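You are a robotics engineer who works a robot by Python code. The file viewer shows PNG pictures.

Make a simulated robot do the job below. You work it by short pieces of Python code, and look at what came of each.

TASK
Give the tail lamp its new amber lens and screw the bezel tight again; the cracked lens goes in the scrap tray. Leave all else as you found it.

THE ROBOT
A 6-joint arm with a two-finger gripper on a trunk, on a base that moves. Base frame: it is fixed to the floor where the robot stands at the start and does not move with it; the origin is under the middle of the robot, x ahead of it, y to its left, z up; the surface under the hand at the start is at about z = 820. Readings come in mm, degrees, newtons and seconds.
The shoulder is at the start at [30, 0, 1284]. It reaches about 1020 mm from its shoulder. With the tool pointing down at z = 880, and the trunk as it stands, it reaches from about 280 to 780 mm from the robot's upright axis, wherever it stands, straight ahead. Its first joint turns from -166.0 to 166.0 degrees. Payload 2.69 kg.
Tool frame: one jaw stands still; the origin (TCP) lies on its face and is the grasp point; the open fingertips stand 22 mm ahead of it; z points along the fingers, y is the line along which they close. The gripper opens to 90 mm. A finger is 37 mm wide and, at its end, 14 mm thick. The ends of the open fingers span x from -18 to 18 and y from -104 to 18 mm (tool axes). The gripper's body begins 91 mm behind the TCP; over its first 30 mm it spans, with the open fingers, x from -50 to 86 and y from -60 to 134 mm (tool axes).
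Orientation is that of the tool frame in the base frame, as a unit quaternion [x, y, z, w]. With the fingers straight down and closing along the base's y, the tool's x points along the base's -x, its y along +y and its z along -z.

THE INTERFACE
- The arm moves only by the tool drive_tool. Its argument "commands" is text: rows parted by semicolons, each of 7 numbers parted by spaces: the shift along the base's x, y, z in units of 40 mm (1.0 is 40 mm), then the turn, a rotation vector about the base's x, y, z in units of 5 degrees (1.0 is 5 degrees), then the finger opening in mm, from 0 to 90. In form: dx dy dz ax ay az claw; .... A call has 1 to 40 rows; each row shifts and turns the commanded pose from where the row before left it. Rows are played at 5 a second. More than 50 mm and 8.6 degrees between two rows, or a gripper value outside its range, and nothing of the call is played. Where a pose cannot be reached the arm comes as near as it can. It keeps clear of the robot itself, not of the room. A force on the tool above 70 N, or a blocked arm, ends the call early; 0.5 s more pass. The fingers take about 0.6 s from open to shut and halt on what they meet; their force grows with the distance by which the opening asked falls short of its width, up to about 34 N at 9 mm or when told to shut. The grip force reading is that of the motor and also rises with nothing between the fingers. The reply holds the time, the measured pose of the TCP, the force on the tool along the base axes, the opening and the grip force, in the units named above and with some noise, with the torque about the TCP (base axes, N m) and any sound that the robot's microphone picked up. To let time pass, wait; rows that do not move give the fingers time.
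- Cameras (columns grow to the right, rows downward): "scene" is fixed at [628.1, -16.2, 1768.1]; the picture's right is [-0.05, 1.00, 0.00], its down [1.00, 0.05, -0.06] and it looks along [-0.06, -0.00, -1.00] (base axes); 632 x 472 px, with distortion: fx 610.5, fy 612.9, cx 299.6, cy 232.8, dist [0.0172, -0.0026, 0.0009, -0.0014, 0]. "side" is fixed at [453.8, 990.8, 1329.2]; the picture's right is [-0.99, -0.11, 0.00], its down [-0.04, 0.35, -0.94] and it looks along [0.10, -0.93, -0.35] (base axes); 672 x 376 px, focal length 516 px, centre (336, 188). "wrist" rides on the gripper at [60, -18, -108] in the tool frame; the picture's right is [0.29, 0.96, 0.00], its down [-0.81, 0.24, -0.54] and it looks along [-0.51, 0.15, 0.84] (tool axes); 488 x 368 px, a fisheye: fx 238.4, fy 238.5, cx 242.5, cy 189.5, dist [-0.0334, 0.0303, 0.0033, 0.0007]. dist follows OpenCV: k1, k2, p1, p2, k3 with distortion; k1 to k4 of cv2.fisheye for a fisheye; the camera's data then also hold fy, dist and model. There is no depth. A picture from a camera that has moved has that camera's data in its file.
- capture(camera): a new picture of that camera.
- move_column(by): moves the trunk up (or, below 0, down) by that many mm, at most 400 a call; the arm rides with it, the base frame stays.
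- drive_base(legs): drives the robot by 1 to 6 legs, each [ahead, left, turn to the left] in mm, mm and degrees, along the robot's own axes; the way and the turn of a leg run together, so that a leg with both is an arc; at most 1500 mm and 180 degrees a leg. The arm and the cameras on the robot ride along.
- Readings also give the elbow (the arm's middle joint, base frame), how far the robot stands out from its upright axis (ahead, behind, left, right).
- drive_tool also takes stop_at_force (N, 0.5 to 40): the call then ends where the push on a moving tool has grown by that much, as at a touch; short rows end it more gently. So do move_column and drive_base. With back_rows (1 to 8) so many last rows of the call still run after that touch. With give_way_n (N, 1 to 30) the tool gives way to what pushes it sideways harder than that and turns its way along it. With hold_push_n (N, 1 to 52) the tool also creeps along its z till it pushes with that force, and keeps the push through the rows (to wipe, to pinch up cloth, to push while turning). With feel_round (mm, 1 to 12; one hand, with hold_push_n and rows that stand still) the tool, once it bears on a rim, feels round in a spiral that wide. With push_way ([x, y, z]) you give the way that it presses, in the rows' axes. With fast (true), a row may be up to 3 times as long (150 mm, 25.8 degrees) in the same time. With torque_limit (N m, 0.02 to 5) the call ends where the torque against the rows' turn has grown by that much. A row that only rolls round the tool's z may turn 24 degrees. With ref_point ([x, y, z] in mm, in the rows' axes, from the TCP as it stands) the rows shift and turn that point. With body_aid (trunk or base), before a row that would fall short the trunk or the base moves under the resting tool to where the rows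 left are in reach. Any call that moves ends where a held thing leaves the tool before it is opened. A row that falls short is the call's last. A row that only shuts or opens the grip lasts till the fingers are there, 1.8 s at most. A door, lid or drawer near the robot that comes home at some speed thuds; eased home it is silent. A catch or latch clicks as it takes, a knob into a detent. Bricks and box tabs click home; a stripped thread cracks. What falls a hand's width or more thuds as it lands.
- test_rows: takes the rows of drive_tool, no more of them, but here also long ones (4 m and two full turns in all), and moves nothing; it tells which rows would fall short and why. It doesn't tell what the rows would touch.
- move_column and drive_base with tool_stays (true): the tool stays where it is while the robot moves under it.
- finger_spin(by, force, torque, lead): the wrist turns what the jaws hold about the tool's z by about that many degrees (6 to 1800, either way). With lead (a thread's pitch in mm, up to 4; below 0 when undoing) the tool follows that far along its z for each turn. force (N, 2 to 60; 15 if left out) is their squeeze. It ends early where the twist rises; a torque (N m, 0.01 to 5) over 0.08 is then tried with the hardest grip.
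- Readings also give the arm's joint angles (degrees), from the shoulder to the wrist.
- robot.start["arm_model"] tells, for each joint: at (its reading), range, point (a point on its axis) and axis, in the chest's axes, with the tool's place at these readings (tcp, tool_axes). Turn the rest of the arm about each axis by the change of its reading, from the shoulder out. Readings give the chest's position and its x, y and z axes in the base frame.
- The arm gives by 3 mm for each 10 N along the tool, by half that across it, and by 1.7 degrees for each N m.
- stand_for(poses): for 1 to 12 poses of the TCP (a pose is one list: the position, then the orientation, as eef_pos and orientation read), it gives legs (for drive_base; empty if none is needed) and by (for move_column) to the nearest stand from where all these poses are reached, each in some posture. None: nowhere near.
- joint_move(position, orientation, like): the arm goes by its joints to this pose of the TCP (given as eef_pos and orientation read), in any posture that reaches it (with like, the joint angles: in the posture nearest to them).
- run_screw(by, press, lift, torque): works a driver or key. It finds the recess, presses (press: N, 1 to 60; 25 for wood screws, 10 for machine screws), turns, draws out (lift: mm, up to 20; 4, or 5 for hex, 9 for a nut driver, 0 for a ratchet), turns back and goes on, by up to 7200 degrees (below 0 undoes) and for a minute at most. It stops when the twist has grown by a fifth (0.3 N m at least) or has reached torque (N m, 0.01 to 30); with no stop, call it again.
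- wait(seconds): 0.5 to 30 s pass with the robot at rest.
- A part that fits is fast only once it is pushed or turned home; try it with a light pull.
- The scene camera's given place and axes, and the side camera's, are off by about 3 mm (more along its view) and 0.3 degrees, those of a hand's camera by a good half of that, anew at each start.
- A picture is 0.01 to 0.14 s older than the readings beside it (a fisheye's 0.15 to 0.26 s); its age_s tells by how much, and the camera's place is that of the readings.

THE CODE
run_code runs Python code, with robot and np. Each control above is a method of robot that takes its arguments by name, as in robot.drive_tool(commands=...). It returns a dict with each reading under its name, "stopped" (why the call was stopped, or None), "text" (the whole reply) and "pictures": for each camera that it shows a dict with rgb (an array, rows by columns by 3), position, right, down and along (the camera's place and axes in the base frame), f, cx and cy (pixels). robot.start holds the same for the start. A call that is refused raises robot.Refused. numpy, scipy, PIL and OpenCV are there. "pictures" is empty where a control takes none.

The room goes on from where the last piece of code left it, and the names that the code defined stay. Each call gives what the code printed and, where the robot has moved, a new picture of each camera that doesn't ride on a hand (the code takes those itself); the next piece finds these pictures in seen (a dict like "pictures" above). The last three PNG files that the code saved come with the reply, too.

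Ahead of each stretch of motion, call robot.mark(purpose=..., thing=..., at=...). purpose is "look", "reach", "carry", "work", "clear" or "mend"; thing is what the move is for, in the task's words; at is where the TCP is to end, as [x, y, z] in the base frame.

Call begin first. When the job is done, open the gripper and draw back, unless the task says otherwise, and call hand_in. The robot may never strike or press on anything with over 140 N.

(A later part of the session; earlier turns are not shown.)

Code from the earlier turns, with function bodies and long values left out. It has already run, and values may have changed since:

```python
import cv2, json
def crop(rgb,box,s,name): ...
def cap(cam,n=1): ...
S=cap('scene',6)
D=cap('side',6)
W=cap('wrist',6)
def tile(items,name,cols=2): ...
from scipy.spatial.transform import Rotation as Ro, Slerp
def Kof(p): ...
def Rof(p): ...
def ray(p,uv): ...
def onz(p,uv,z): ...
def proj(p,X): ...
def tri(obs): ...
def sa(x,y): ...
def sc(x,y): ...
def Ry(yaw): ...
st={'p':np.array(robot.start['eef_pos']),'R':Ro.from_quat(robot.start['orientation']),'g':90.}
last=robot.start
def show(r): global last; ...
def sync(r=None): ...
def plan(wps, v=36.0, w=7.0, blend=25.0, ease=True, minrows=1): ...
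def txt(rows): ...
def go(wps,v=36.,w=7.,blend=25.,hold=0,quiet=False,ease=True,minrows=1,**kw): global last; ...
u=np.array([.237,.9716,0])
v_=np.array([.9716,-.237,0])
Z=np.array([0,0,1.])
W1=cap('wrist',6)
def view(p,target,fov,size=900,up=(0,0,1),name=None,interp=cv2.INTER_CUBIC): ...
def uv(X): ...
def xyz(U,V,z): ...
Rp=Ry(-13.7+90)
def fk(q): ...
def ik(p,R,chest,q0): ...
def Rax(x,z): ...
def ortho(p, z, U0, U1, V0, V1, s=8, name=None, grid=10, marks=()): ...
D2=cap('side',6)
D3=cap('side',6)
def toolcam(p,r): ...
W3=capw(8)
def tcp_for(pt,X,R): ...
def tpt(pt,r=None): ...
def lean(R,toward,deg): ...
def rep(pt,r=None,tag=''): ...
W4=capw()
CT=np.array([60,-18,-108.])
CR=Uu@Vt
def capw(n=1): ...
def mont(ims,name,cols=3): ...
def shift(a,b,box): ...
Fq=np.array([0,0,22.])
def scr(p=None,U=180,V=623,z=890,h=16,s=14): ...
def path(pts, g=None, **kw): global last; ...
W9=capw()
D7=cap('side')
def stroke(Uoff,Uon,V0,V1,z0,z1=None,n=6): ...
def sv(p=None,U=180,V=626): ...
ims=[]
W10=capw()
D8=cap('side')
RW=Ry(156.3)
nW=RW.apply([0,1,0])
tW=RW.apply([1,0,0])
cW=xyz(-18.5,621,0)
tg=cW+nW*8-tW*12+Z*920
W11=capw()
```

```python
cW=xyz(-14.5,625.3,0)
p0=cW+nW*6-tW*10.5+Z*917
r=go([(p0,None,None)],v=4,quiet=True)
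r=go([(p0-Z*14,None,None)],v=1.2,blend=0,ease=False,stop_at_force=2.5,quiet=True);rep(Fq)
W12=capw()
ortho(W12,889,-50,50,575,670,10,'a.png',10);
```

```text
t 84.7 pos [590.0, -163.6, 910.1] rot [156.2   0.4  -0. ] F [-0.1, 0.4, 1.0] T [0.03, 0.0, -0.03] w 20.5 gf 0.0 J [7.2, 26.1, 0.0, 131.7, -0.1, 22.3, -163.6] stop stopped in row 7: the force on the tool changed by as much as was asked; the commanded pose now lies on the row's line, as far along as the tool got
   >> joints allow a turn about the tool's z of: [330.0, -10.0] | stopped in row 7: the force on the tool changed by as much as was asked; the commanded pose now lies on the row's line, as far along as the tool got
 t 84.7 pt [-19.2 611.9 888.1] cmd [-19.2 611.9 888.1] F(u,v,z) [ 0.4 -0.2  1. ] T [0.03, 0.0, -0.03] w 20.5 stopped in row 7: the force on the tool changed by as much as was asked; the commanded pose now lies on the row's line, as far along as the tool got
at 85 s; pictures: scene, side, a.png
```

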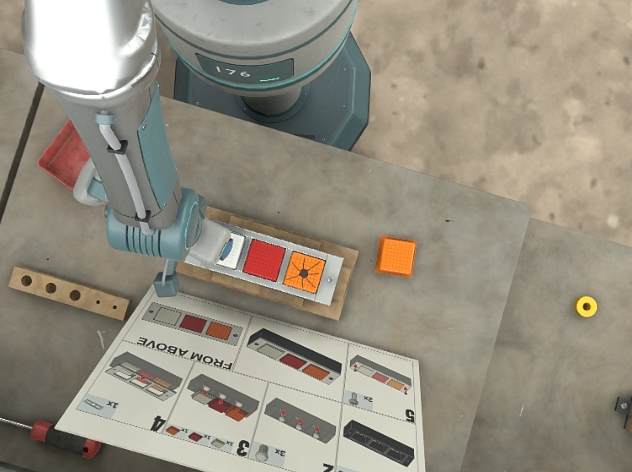

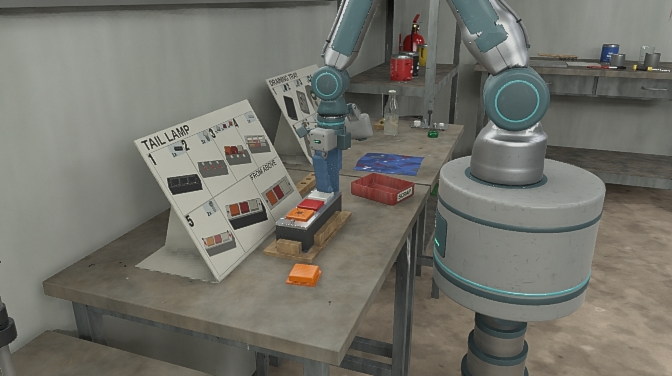

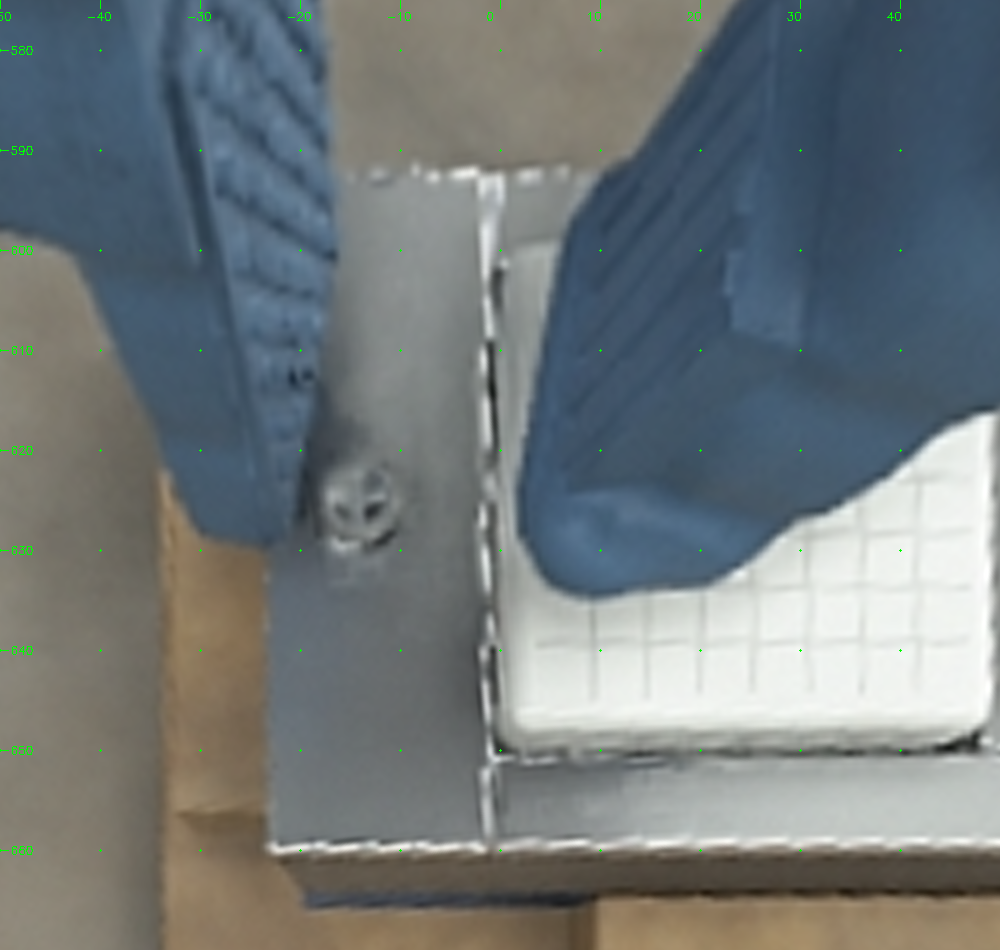

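```python
SC={'c':xyz(-14,626,0),'n':nW,'t':tW}
def at(d,s,z): return SC['c']+SC['n']*d+SC['t']*s+Z*(z+22)
def ds(p): p=np.array(p)-SC['c'];return np.round([p@SC['n'],p@SC['t'],p[2]-22],1)
def rep2(tag=''):
    F=np.array(last['contact_force']);f=np.round([F@SC['n'],F@SC['t'],F[2]],1)
    print(tag,'t',last['t'],'d,s,z',ds(tpt(Fq)+Z*22),'cmd',ds(st['p']),'F n,t,z',f,'w',last['gripper_width']);return f
def strk(doff,don,s0,s1,z0,z1=None,n=6):
    z1=z0 if z1 is None else z1
    d,s,z=ds(st['p']);sg=np.sign(s0-s1)
    return path([(at(doff,s+2*sg,max(z,min(z0,z1))),2),(at(doff,s0,z0),3),(at(don,s0,z0),2),(at(don,s1,z1),n)])
def sv(p=None,z=887): 
    c=uv(SC['c']);return ortho(p or capw(),z,c[0]-22,c[0]+22,c[1]-40,c[1]+40,8)
robot.mark(purpose='work',thing='bezel screw at the white end',at=list(at(5,14,889)))
r=path([(at(-3,-11.5,887.6),4),(at(-3,14,887.6),12)]);rep2();ims=[sv()]
for k in range(3):
    r=strk(8.5,0.5,-12,14,888.4);f=rep2();ims.append(sv())
    if r['stopped'] or f[0]<5: break
mont(ims,'a.png',4)
```

```text
t 88.3 d,s,z [  3.1   9.4 890.4] cmd [ -3.   14.  887.6] F n,t,z [18.4 -5.6  6.3] w 20.5
 t 91.6 d,s,z [  2.4  12.2 888.8] cmd [  0.5  14.  888.4] F n,t,z [ 6.8 -2.3  2.7] w 20.5
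 t 94.8 d,s,z [  3.8  12.1 888.7] cmd [  0.5  14.  888.4] F n,t,z [10.  -2.7  2.6] w 20.5
 t 98.2 d,s,z [  3.7  12.3 889.1] cmd [  0.5  14.  888.4] F n,t,z [ 9.5 -2.8  2.4] w 20.5
at 99 s; pictures: scene, side, a.png
```

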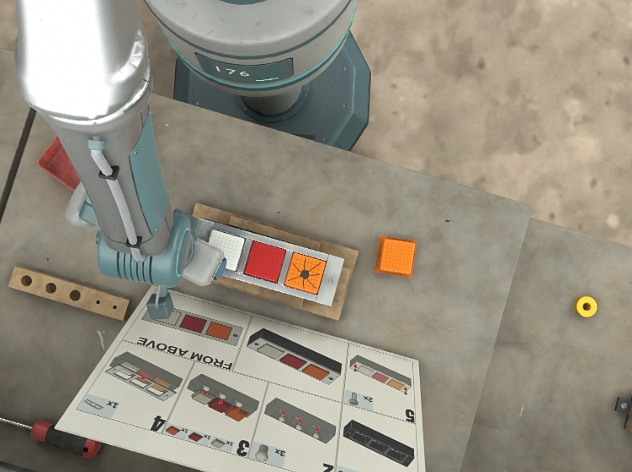

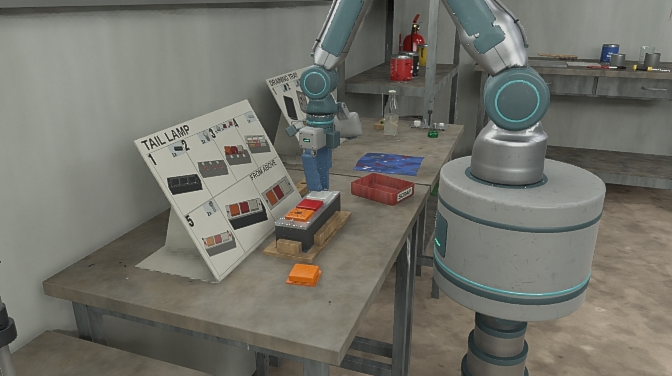

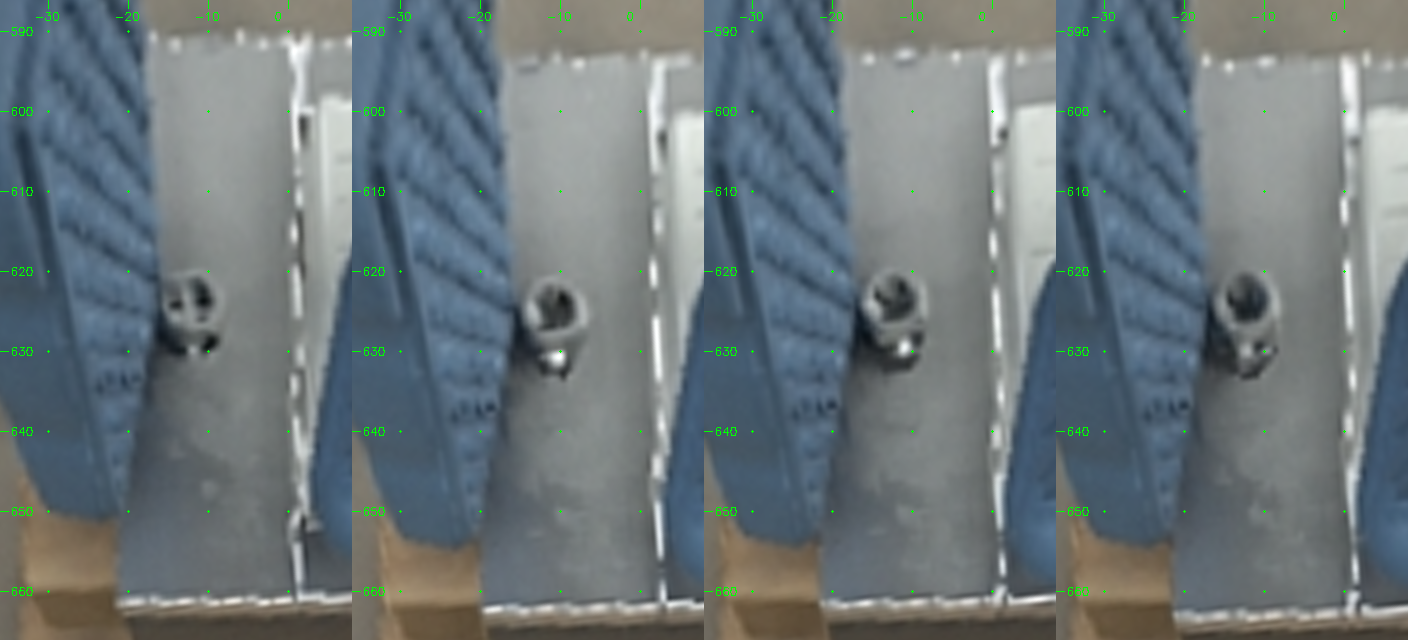

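```python
ims=ims[-2:]
for k in range(2):
    r=strk(8.5,0.5,-12,14,889.5,888.8);f=rep2();ims.append(sv())
    if r['stopped'] or f[0]<5: break
mont(ims,'a.png',4)
```

```text
t 102.4 d,s,z [  2.6  15.  890. ] cmd [  0.5  14.  888.8] F n,t,z [ 0.5  2.8 -0.3] w 20.5
at 103 s; pictures: scene, side, a.png
```

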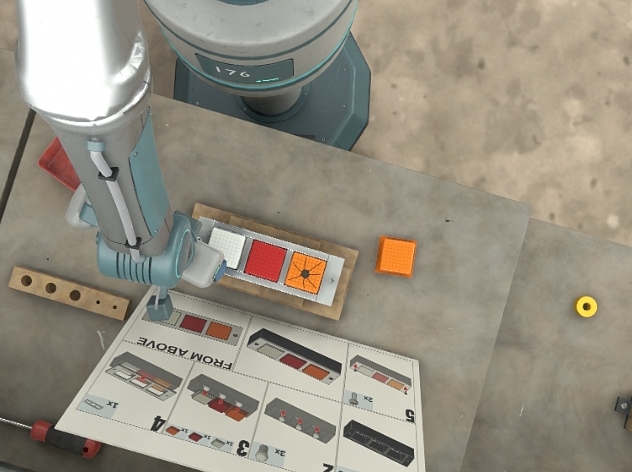

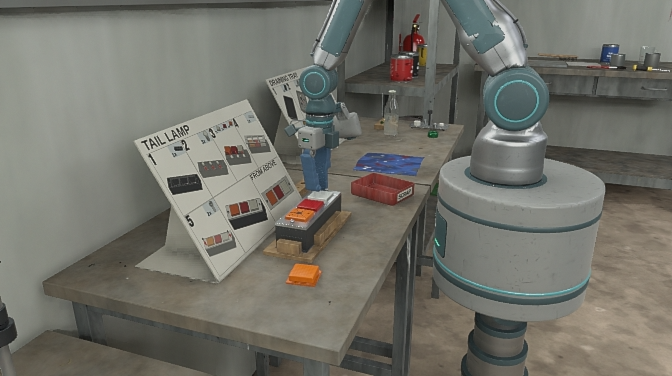

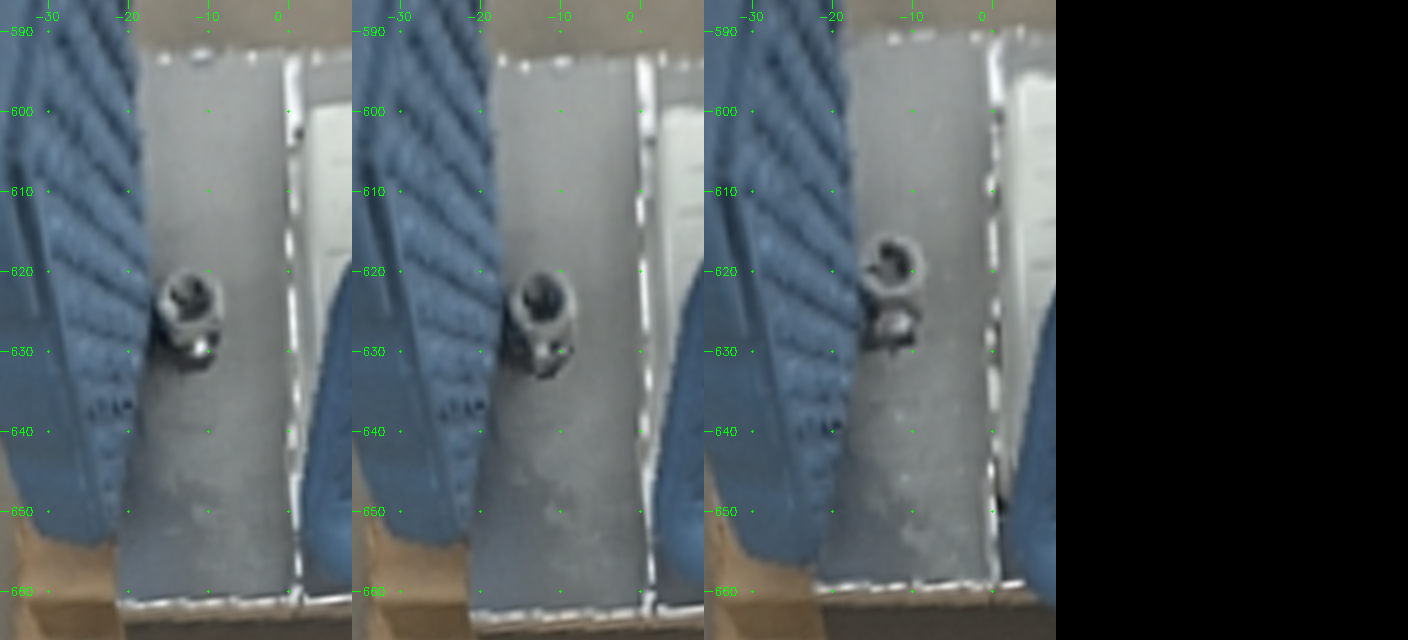

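```python
ims=ims[-2:]
r=path([(at(8.5,14.5,889.5),2)])
for k in range(2):
    r=strk(8.5,0.5,-12,12,889.5,889);f=rep2();ims.append(sv())
    if r['stopped'] or f[0]<5: break
mont(ims,'a.png',4)
```

```text
t 107.1 d,s,z [  3.3   8.5 890. ] cmd [  0.5  12.  889. ] F n,t,z [12.2 -9.3  5.2] w 20.5
 t 110.1 d,s,z [  4.3   9.7 891.1] cmd [  0.5  12.  889. ] F n,t,z [13.2 -9.4  4.3] w 20.5
at 110 s; pictures: scene, side, a.png
```

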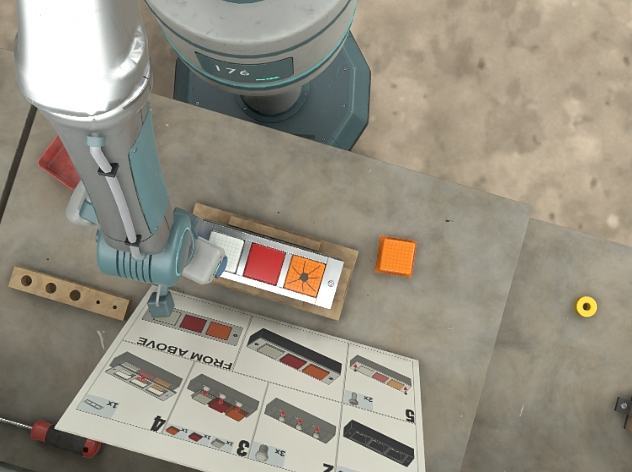

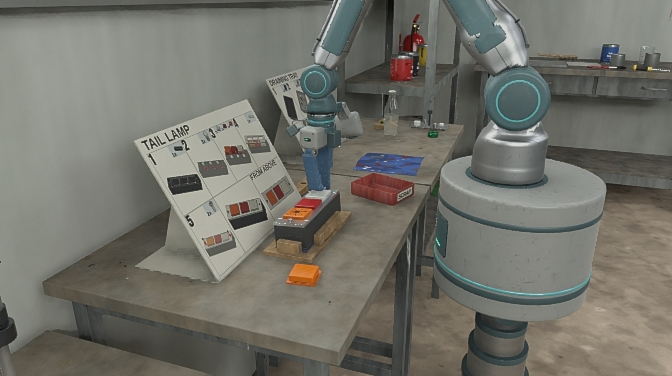

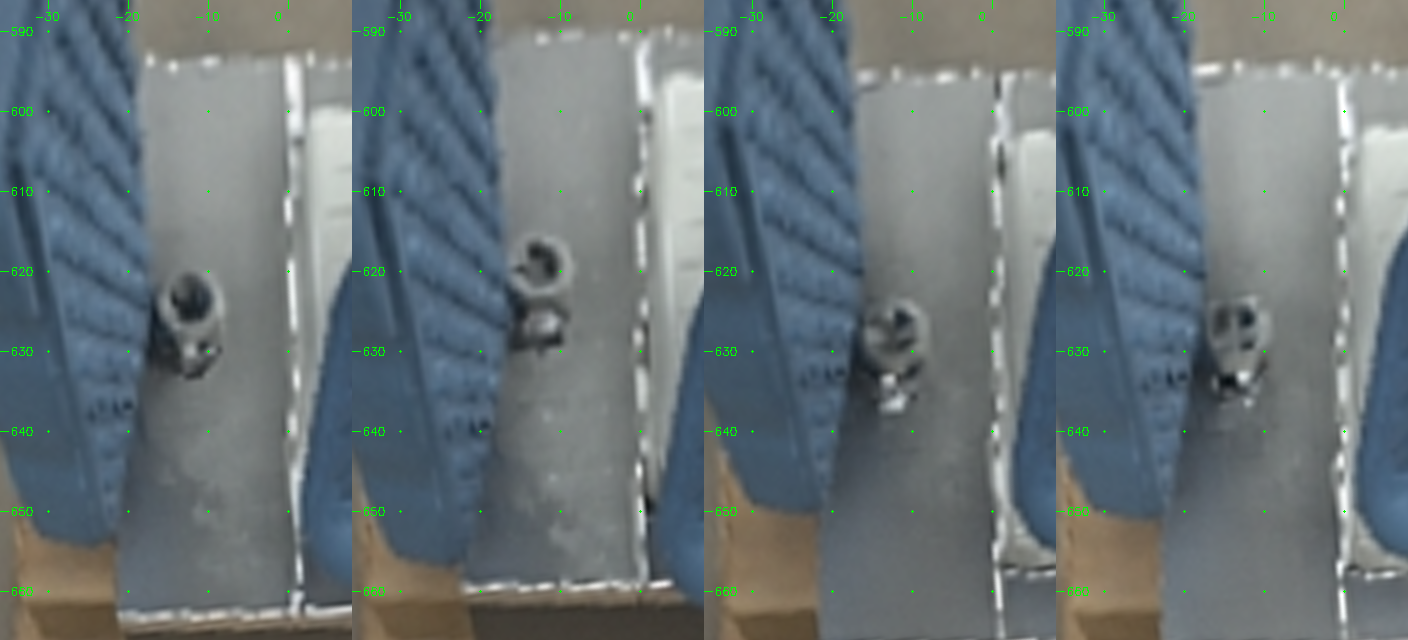

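```python
robot.mark(purpose='clear',thing='bezel screw at the white end',at=list(at(10,4,925)))
r=path([(at(1.5,4,889),4),(at(9,3.5,889.5),3),(at(10,3.5,900),2),(at(10,3.5,930),2)]);rep2()
W13=capw();S7=cap('scene');D9=cap('side')
print('lamp shift',shift(S,S7,(250,240,335,300)))
ortho(W13,887,-50,210,575,670,6,'a.png',10);
tile([(D['rgb'],(262,180,352,265),9),(D9['rgb'],(262,180,352,265),9)],'b.png')
```

```text
t 112.9 d,s,z [  8.5   6.2 931.6] cmd [ 10.    3.5 930. ] F n,t,z [-0.5  0.9  0.4] w 20.8
lamp shift (array([0.47, 0.15], dtype=float32), 0.957)
at 113 s; pictures: scene, side, a.png, b.png
```

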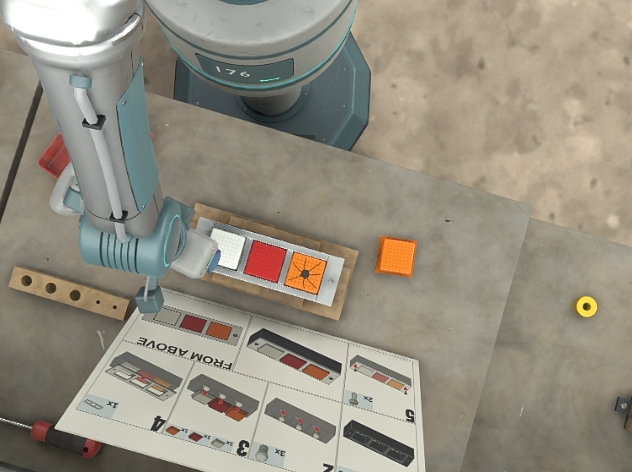

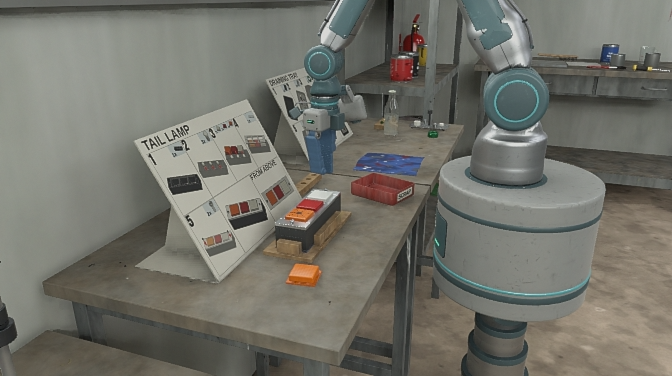

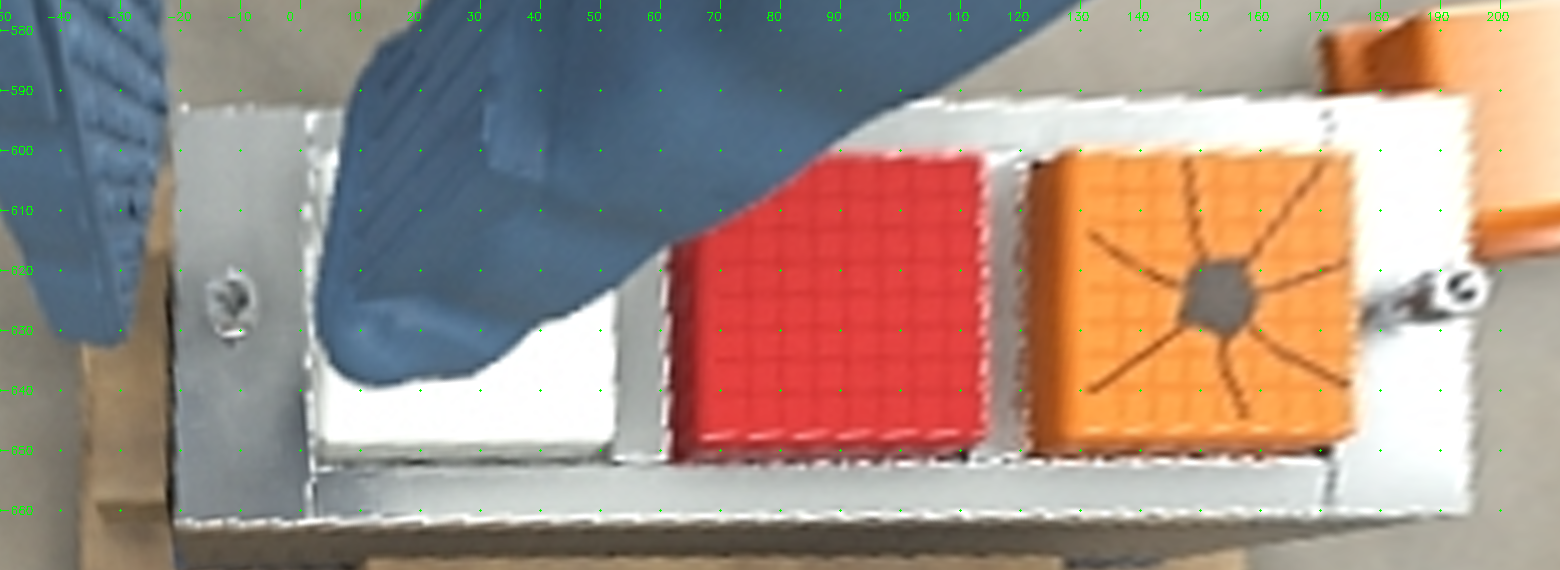

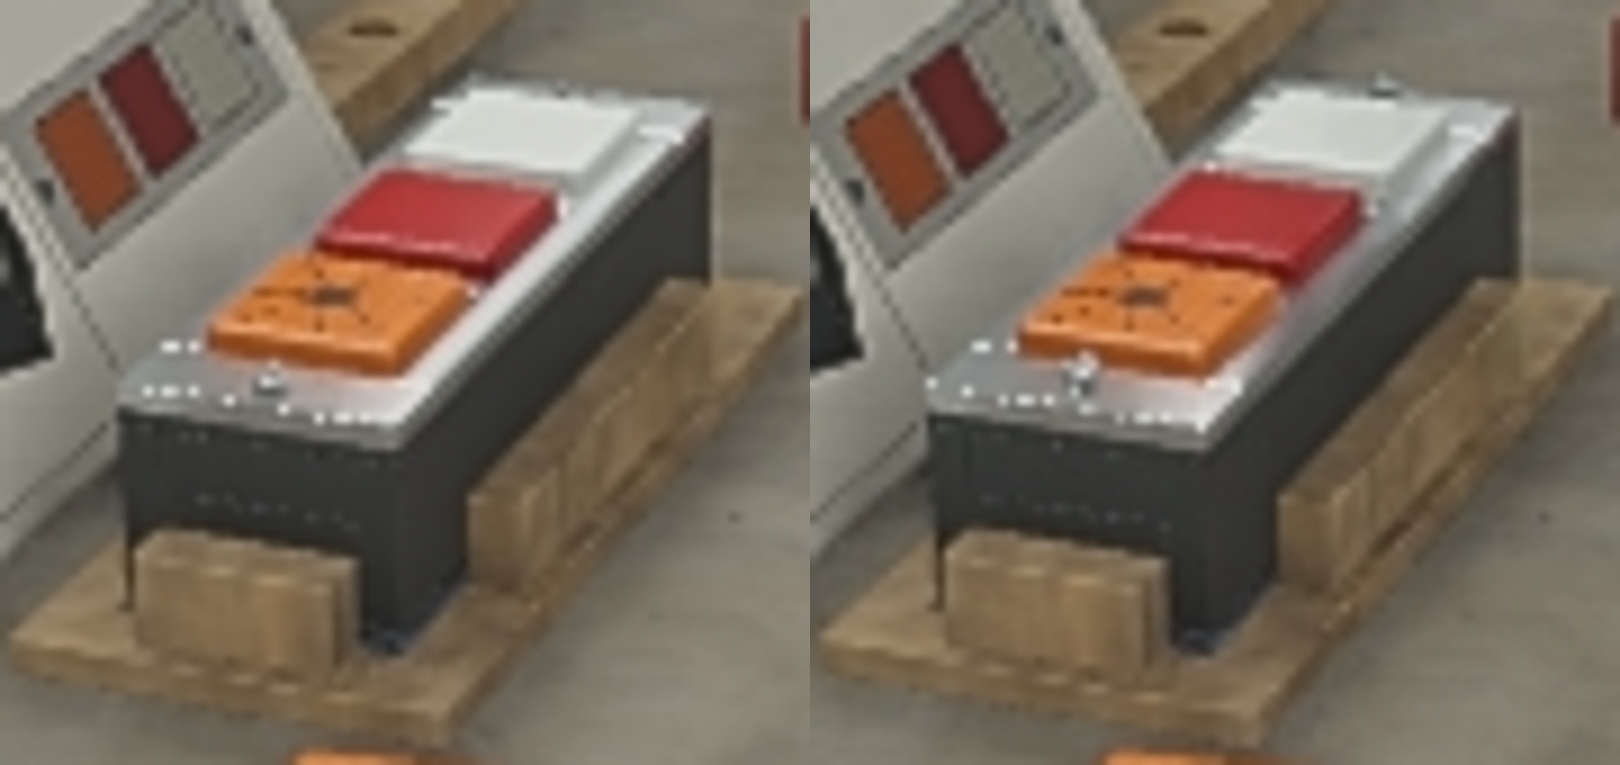

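```python
def prof(p,x,name=None,s=5,y0=-110,y1=30,z0=-100,z1=35):
    YY,ZZ=np.meshgrid(np.arange(y0,y1,1/s),np.arange(z0,z1,1/s))
    X=np.stack([np.full_like(YY,x),YY,ZZ],-1)
    m=proj(p,X.reshape(-1,3)).reshape(*YY.shape,2).astype(np.float32)
    im=cv2.remap(p['rgb'],m[...,0],m[...,1],cv2.INTER_CUBIC)
    im=np.clip(im.astype(float)*1.5,0,255).astype(np.uint8)
    for a in range(y0,y1,10):
        cv2.putText(im,str(a),(int((a-y0)*s)-12,12),0,.35,(255,255,0),1)
        for b in range(z0,z1,10): cv2.circle(im,(int((a-y0)*s),int((b-z0)*s)),1,(255,0,0),-1)
    for b in range(z0,z1,10): cv2.putText(im,str(b),(2,int((b-z0)*s)+4),0,.35,(255,255,0),1)
    return im
def wt(p):
    q=dict(p);q['position']=CT;q['right'],q['down'],q['along']=CR;return q
mont([prof(wt(p),17,s=5) for p in (W,W1,W4,W3)],'a.png',2)
r2={'eef_pos':[696.0,-370.9,999.9],'orientation':Ry(75.9).as_quat()};r3={'eef_pos':[642.2,43.9,937.8],'orientation':Ry(76.3).as_quat()}
mont([prof(toolcam(D2,r2),-17),prof(toolcam(D3,r3),-17)],'b.png',2)
```

```text
at 113 s; pictures: a.png, b.png
```

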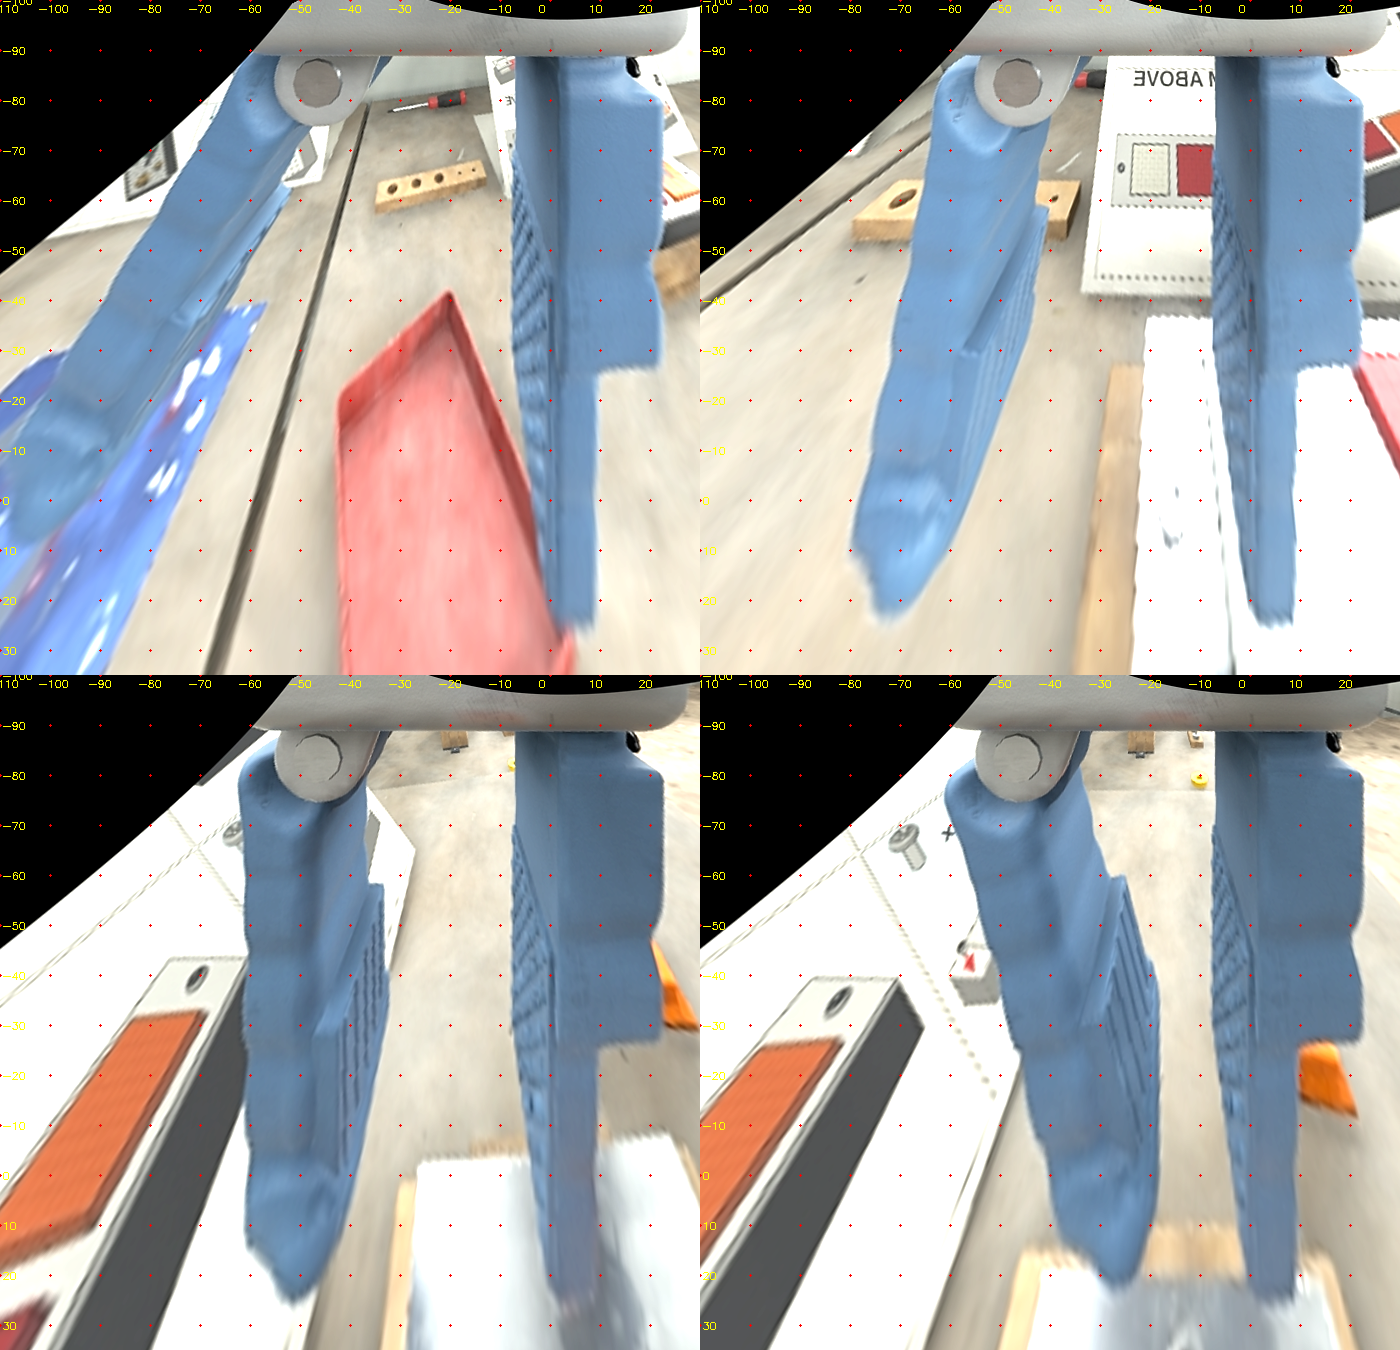

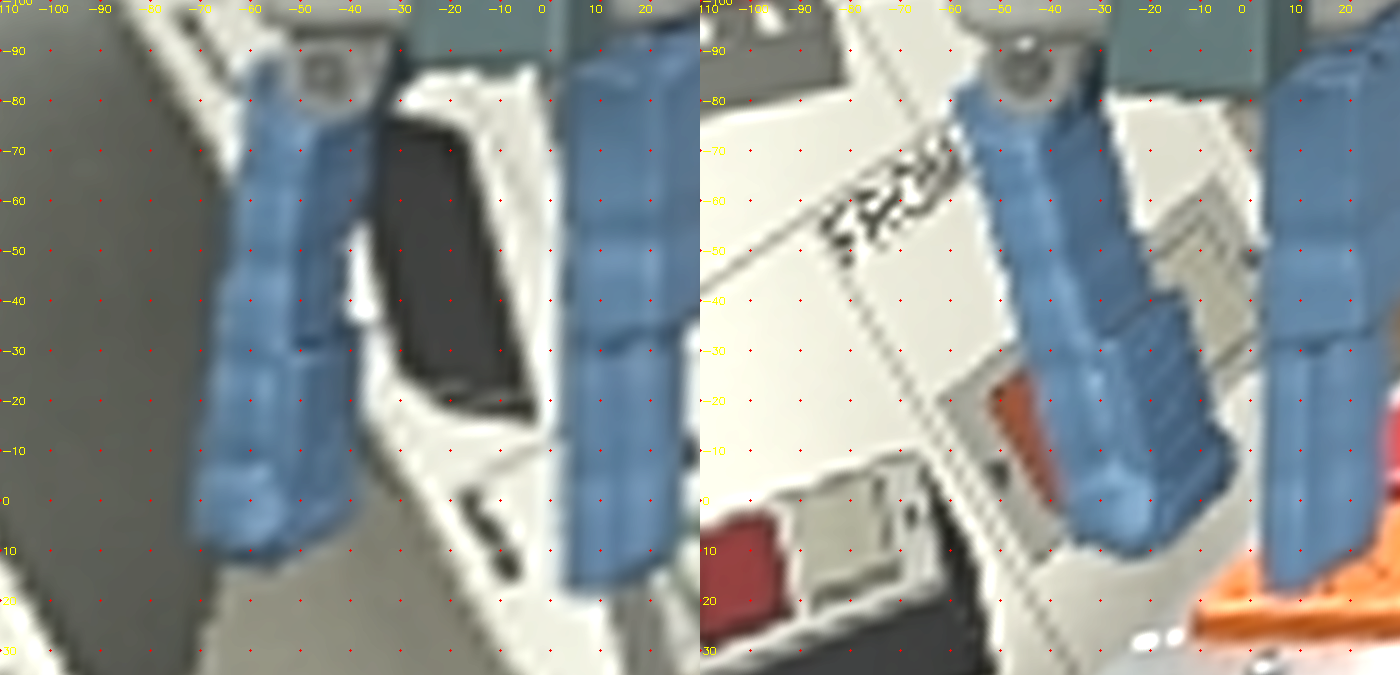

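```python
RB=lean(Rp,v_,6)
robot.mark(purpose='reach',thing='bezel',at=list(xyz(83,591,894.5)))
r=go([(xyz(75,586,955),lean(Ry(82),v_,6),82),(xyz(83,585,920),RB,84)],v=20,w=8.4,blend=10,hold=1);rep(Fq)
W14=capw();D10=cap('side')
ortho(W14,887.5,-40,200,570,680,6,'a.png',10);
crop(D10['rgb'],(255,150,365,270),9,'b.png')
```

```text
t 116.1 pos [588.9, -56.5, 920.6] rot [76.5  5.8  0.9] F [-0.1, 0.3, 0.3] T [0.0, 0.0, -0.01] w 83.2 gf 0.1 J [-7.4, 26.6, 0.0, 127.8, 3.3, 31.3, -72.4] stop None
   >> joints allow a turn about the tool's z of: [240.0, -100.0]
 t 116.1 pt [ 84.5 583.3 898.7] cmd [ 83.  582.8 898.1] F(u,v,z) [ 0.3 -0.2  0.3] T [0.0, 0.0, -0.01] w 83.2
at 116 s; pictures: scene, side, a.png, b.png
```

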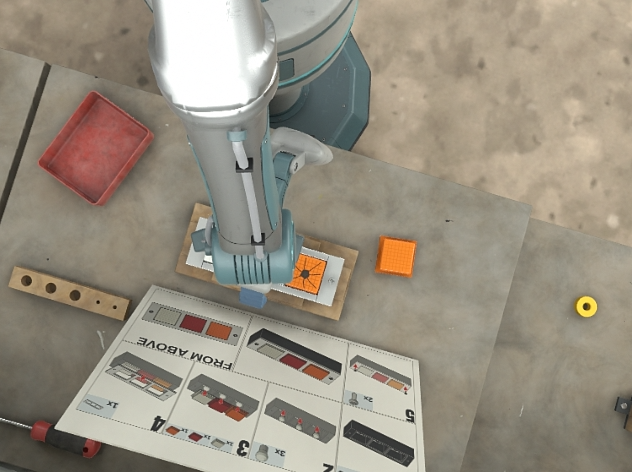

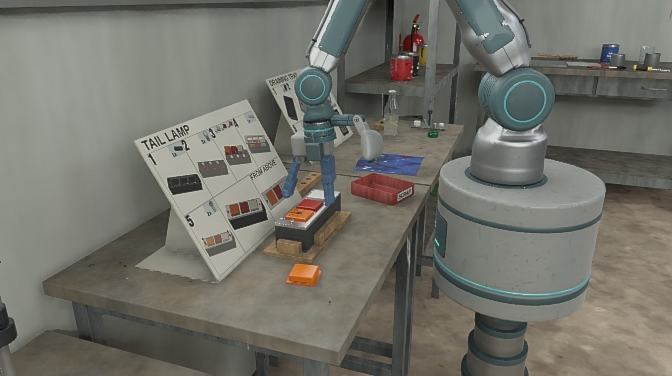

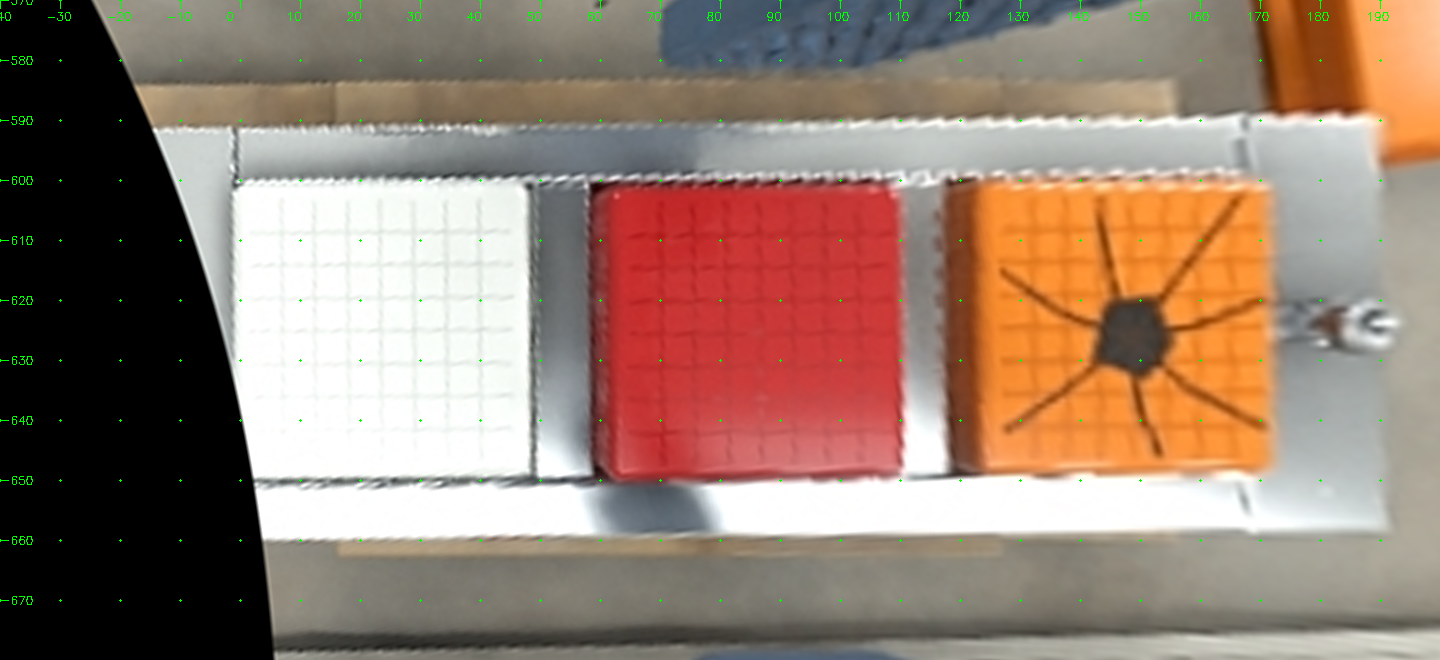

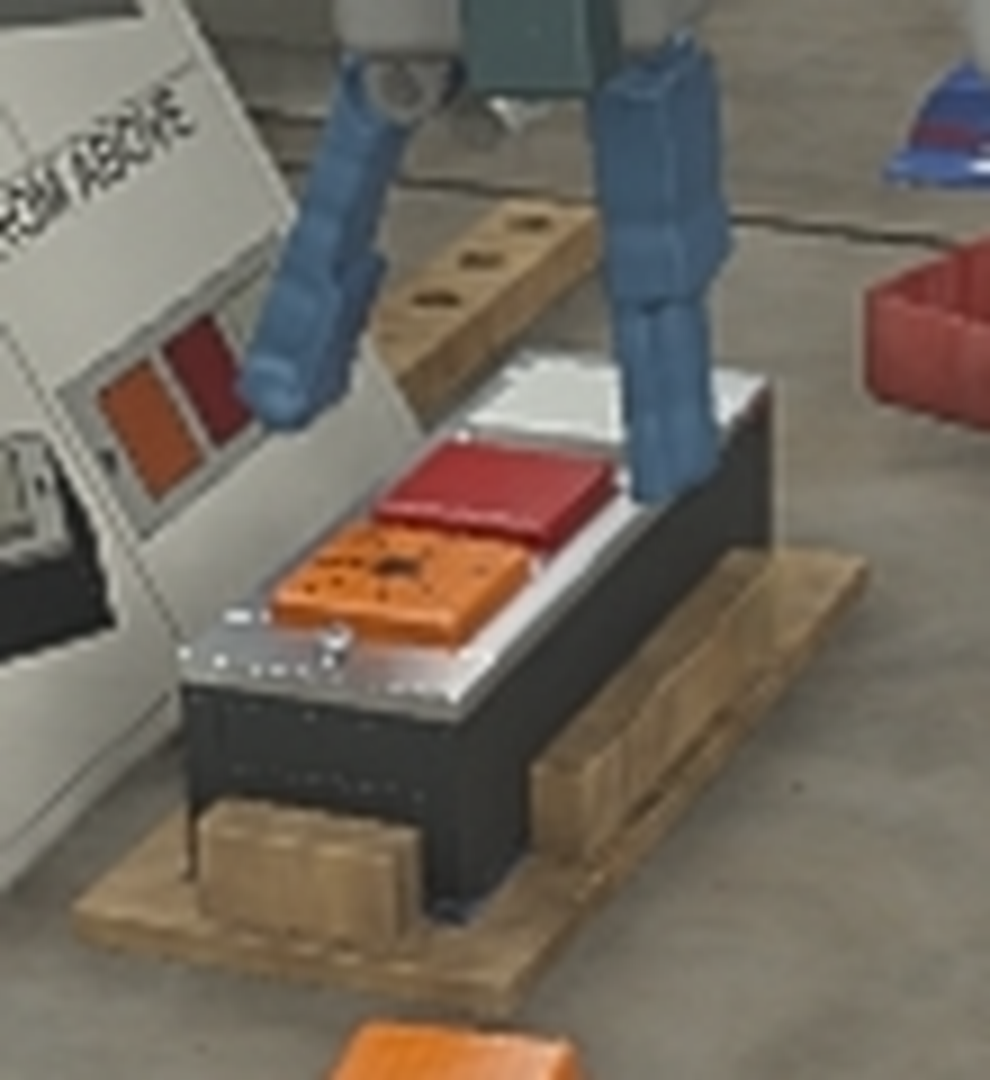

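```python
RB=Ro.from_euler('z',0.4,degrees=True)*RB
Fb=np.array([0,0,6.])
tg=tcp_for(Fb,xyz(82.5,589.5,887.3),RB)
r=go([(tg-v_*3+Z*2,RB,82),(tg,None,78)],v=8,blend=2,hold=1);rep(Fb)
r=path([(tg,3)],g=72);rep(Fb);print(r['finger_force'])
r=path([(tg,4)],g=60);rep(Fb);print(r['finger_force'])
W15=capw();D11=cap('side')
ortho(W15,887.5,-40,200,570,680,6,'a.png',10);
crop(D11['rgb'],(255,150,365,270),9,'b.png')
```

```text
t 117.7 pos [593.0, -58.9, 894.6] rot [76.6  6.3  0.9] F [-3.8, 0.2, 2.6] T [-0.01, 0.06, -0.07] w 77.8 gf 0.0 J [-7.0, 30.7, 0.0, 126.8, 3.5, 28.4, -73.2] stop None
   >> joints allow a turn about the tool's z of: [240.0, -100.0]
 t 117.7 pt [ 83.2 589.5 888.6] cmd [ 82.5 589.6 887.3] F(u,v,z) [-0.7 -3.7  2.6] T [-0.01, 0.06, -0.07] w 77.8 
 t 118.7 pt [ 83.5 589.5 888.5] cmd [ 82.5 589.6 887.3] F(u,v,z) [-1.  -3.1  0.3] T [-0.01, 0.03, -0.03] w 72.0 
0.0
 t 120.1 pt [ 83.6 589.5 888.5] cmd [ 82.5 589.6 887.3] F(u,v,z) [-1.3 -3.7  1.8] T [-0.07, -0.02, -0.14] w 69.8 
31.6
at 120 s; pictures: scene, side, a.png, b.png
```

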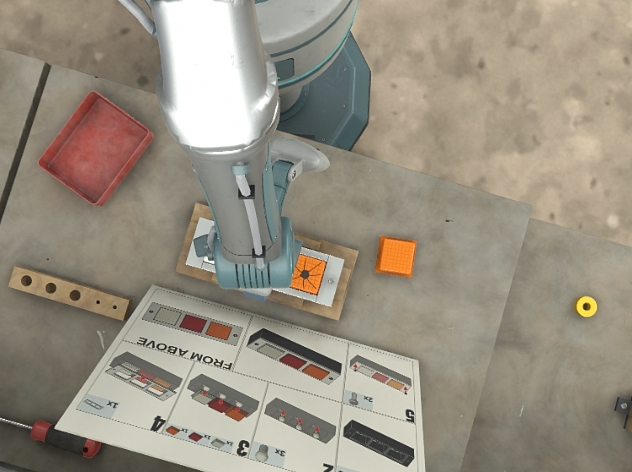

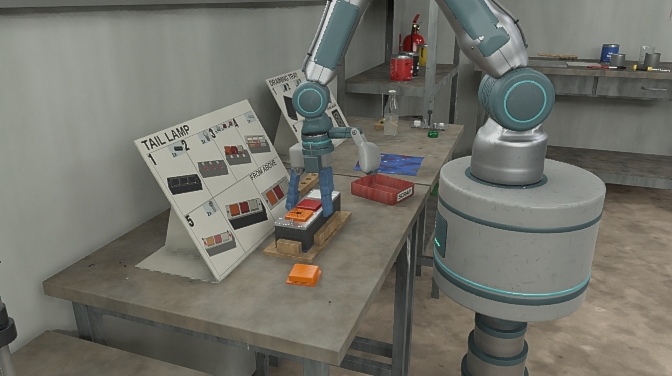

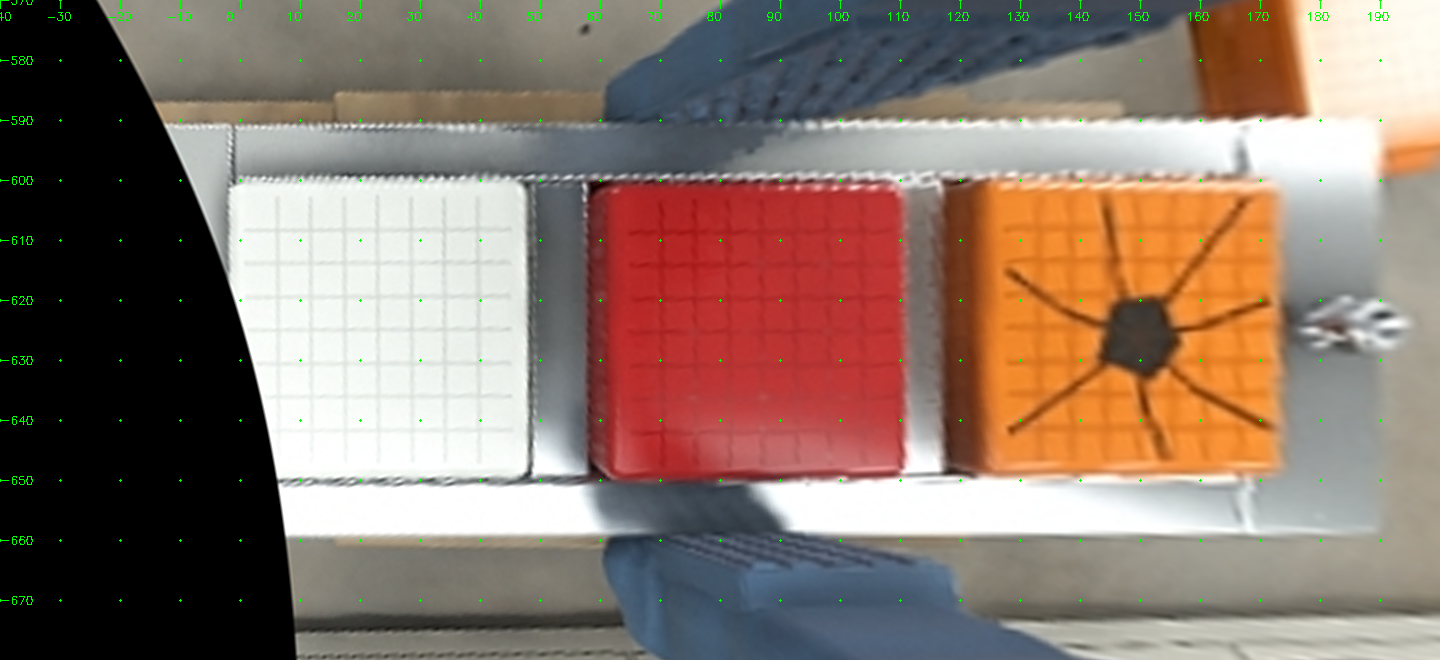

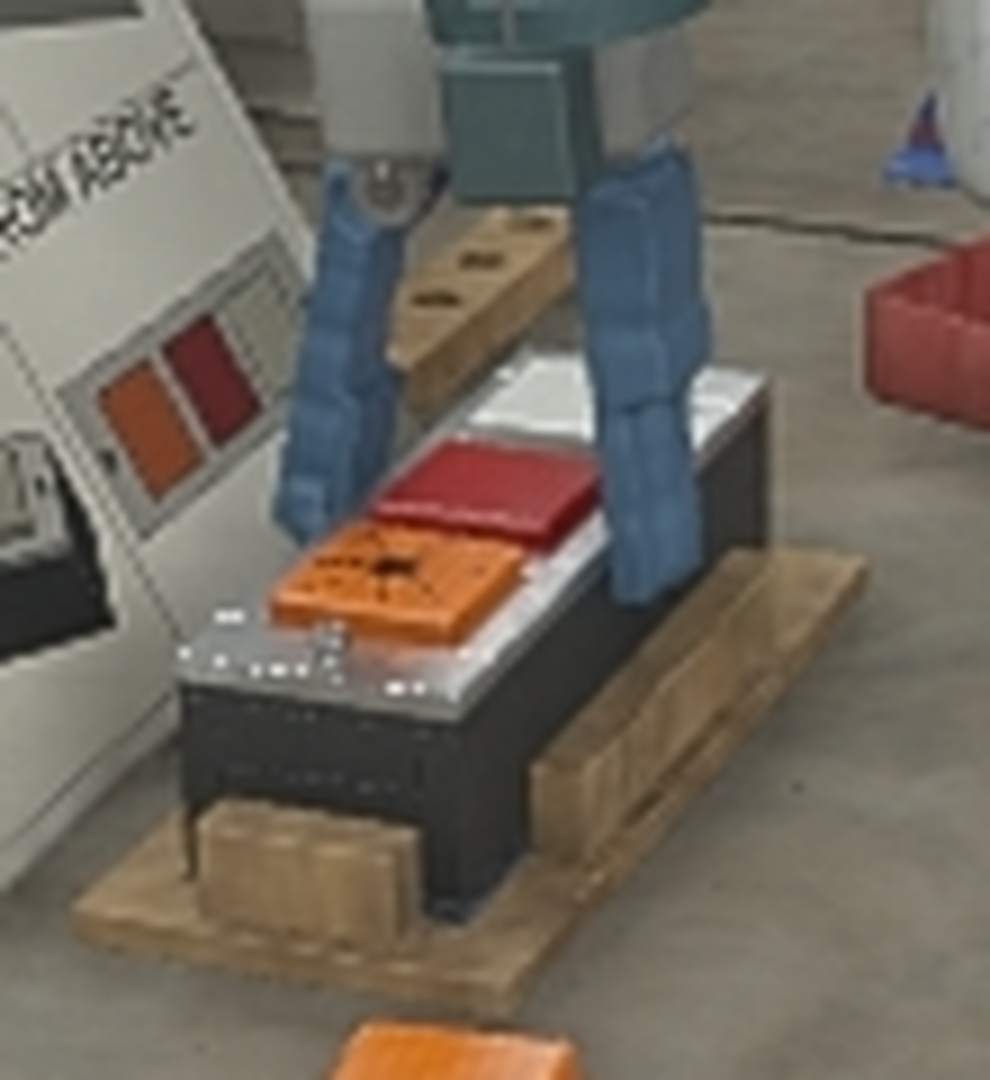

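```python
robot.mark(purpose='carry',thing='bezel',at=list(xyz(-192,722,850)))
RB=Ro.from_euler('z',-0.2,degrees=True)*RB
bez_home=st['p']-v_*1.2-u*.3
r=go([(bez_home,RB,None)],minrows=2,hold=2);rep(Fb)
r=go([(bez_home+Z*9,None,None)],v=1.5,ease=False,hold=2,stop_at_force=6);rep(Fb)
W16=capw();D12=cap('side')
ortho(W16,tpt(Fb)[2]-1,-40,200,570,680,6,'a.png',10);
tile([(D11['rgb'],(262,170,352,265),9),(D12['rgb'],(262,170,352,265),9)],'b.png')
```

```text
t 121.0 pos [593.1, -58.6, 894.5] rot [76.9  5.9  0.8] F [-0.6, -0.8, -0.6] T [-0.05, 0.09, -0.13] w 69.8 gf 31.1 J [-7.1, 30.6, 0.0, 127.0, 3.3, 28.1, -73.2] stop None
   >> mean force: [-0.72, -0.91, 0.72] | joints allow a turn about the tool's z of: [240.0, -100.0]
 t 121.0 pt [ 83.6 589.5 888.5] cmd [ 82.2 588.4 887.3] F(u,v,z) [-0.9 -0.4 -0.6] T [-0.05, 0.09, -0.13] w 69.8 
t 122.8 pos [593.1, -58.3, 903.5] rot [76.7  5.9  0.9] F [-0.3, -0.2, -4.1] T [0.05, 0.18, 0.01] w 69.8 gf 31.1 J [-7.1, 29.2, 0.0, 127.2, 3.4, 29.2, -73.0] stop None
   >> mean force: [0.34, 0.39, -4.14] | joints allow a turn about the tool's z of: [240.0, -100.0]
 t 122.8 pt [ 83.9 589.4 897.5] cmd [ 82.2 588.4 896.3] F(u,v,z) [-0.3 -0.2 -4.1] T [0.05, 0.18, 0.01] w 69.8
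at 123 s; pictures: scene, side, a.png, b.png
```

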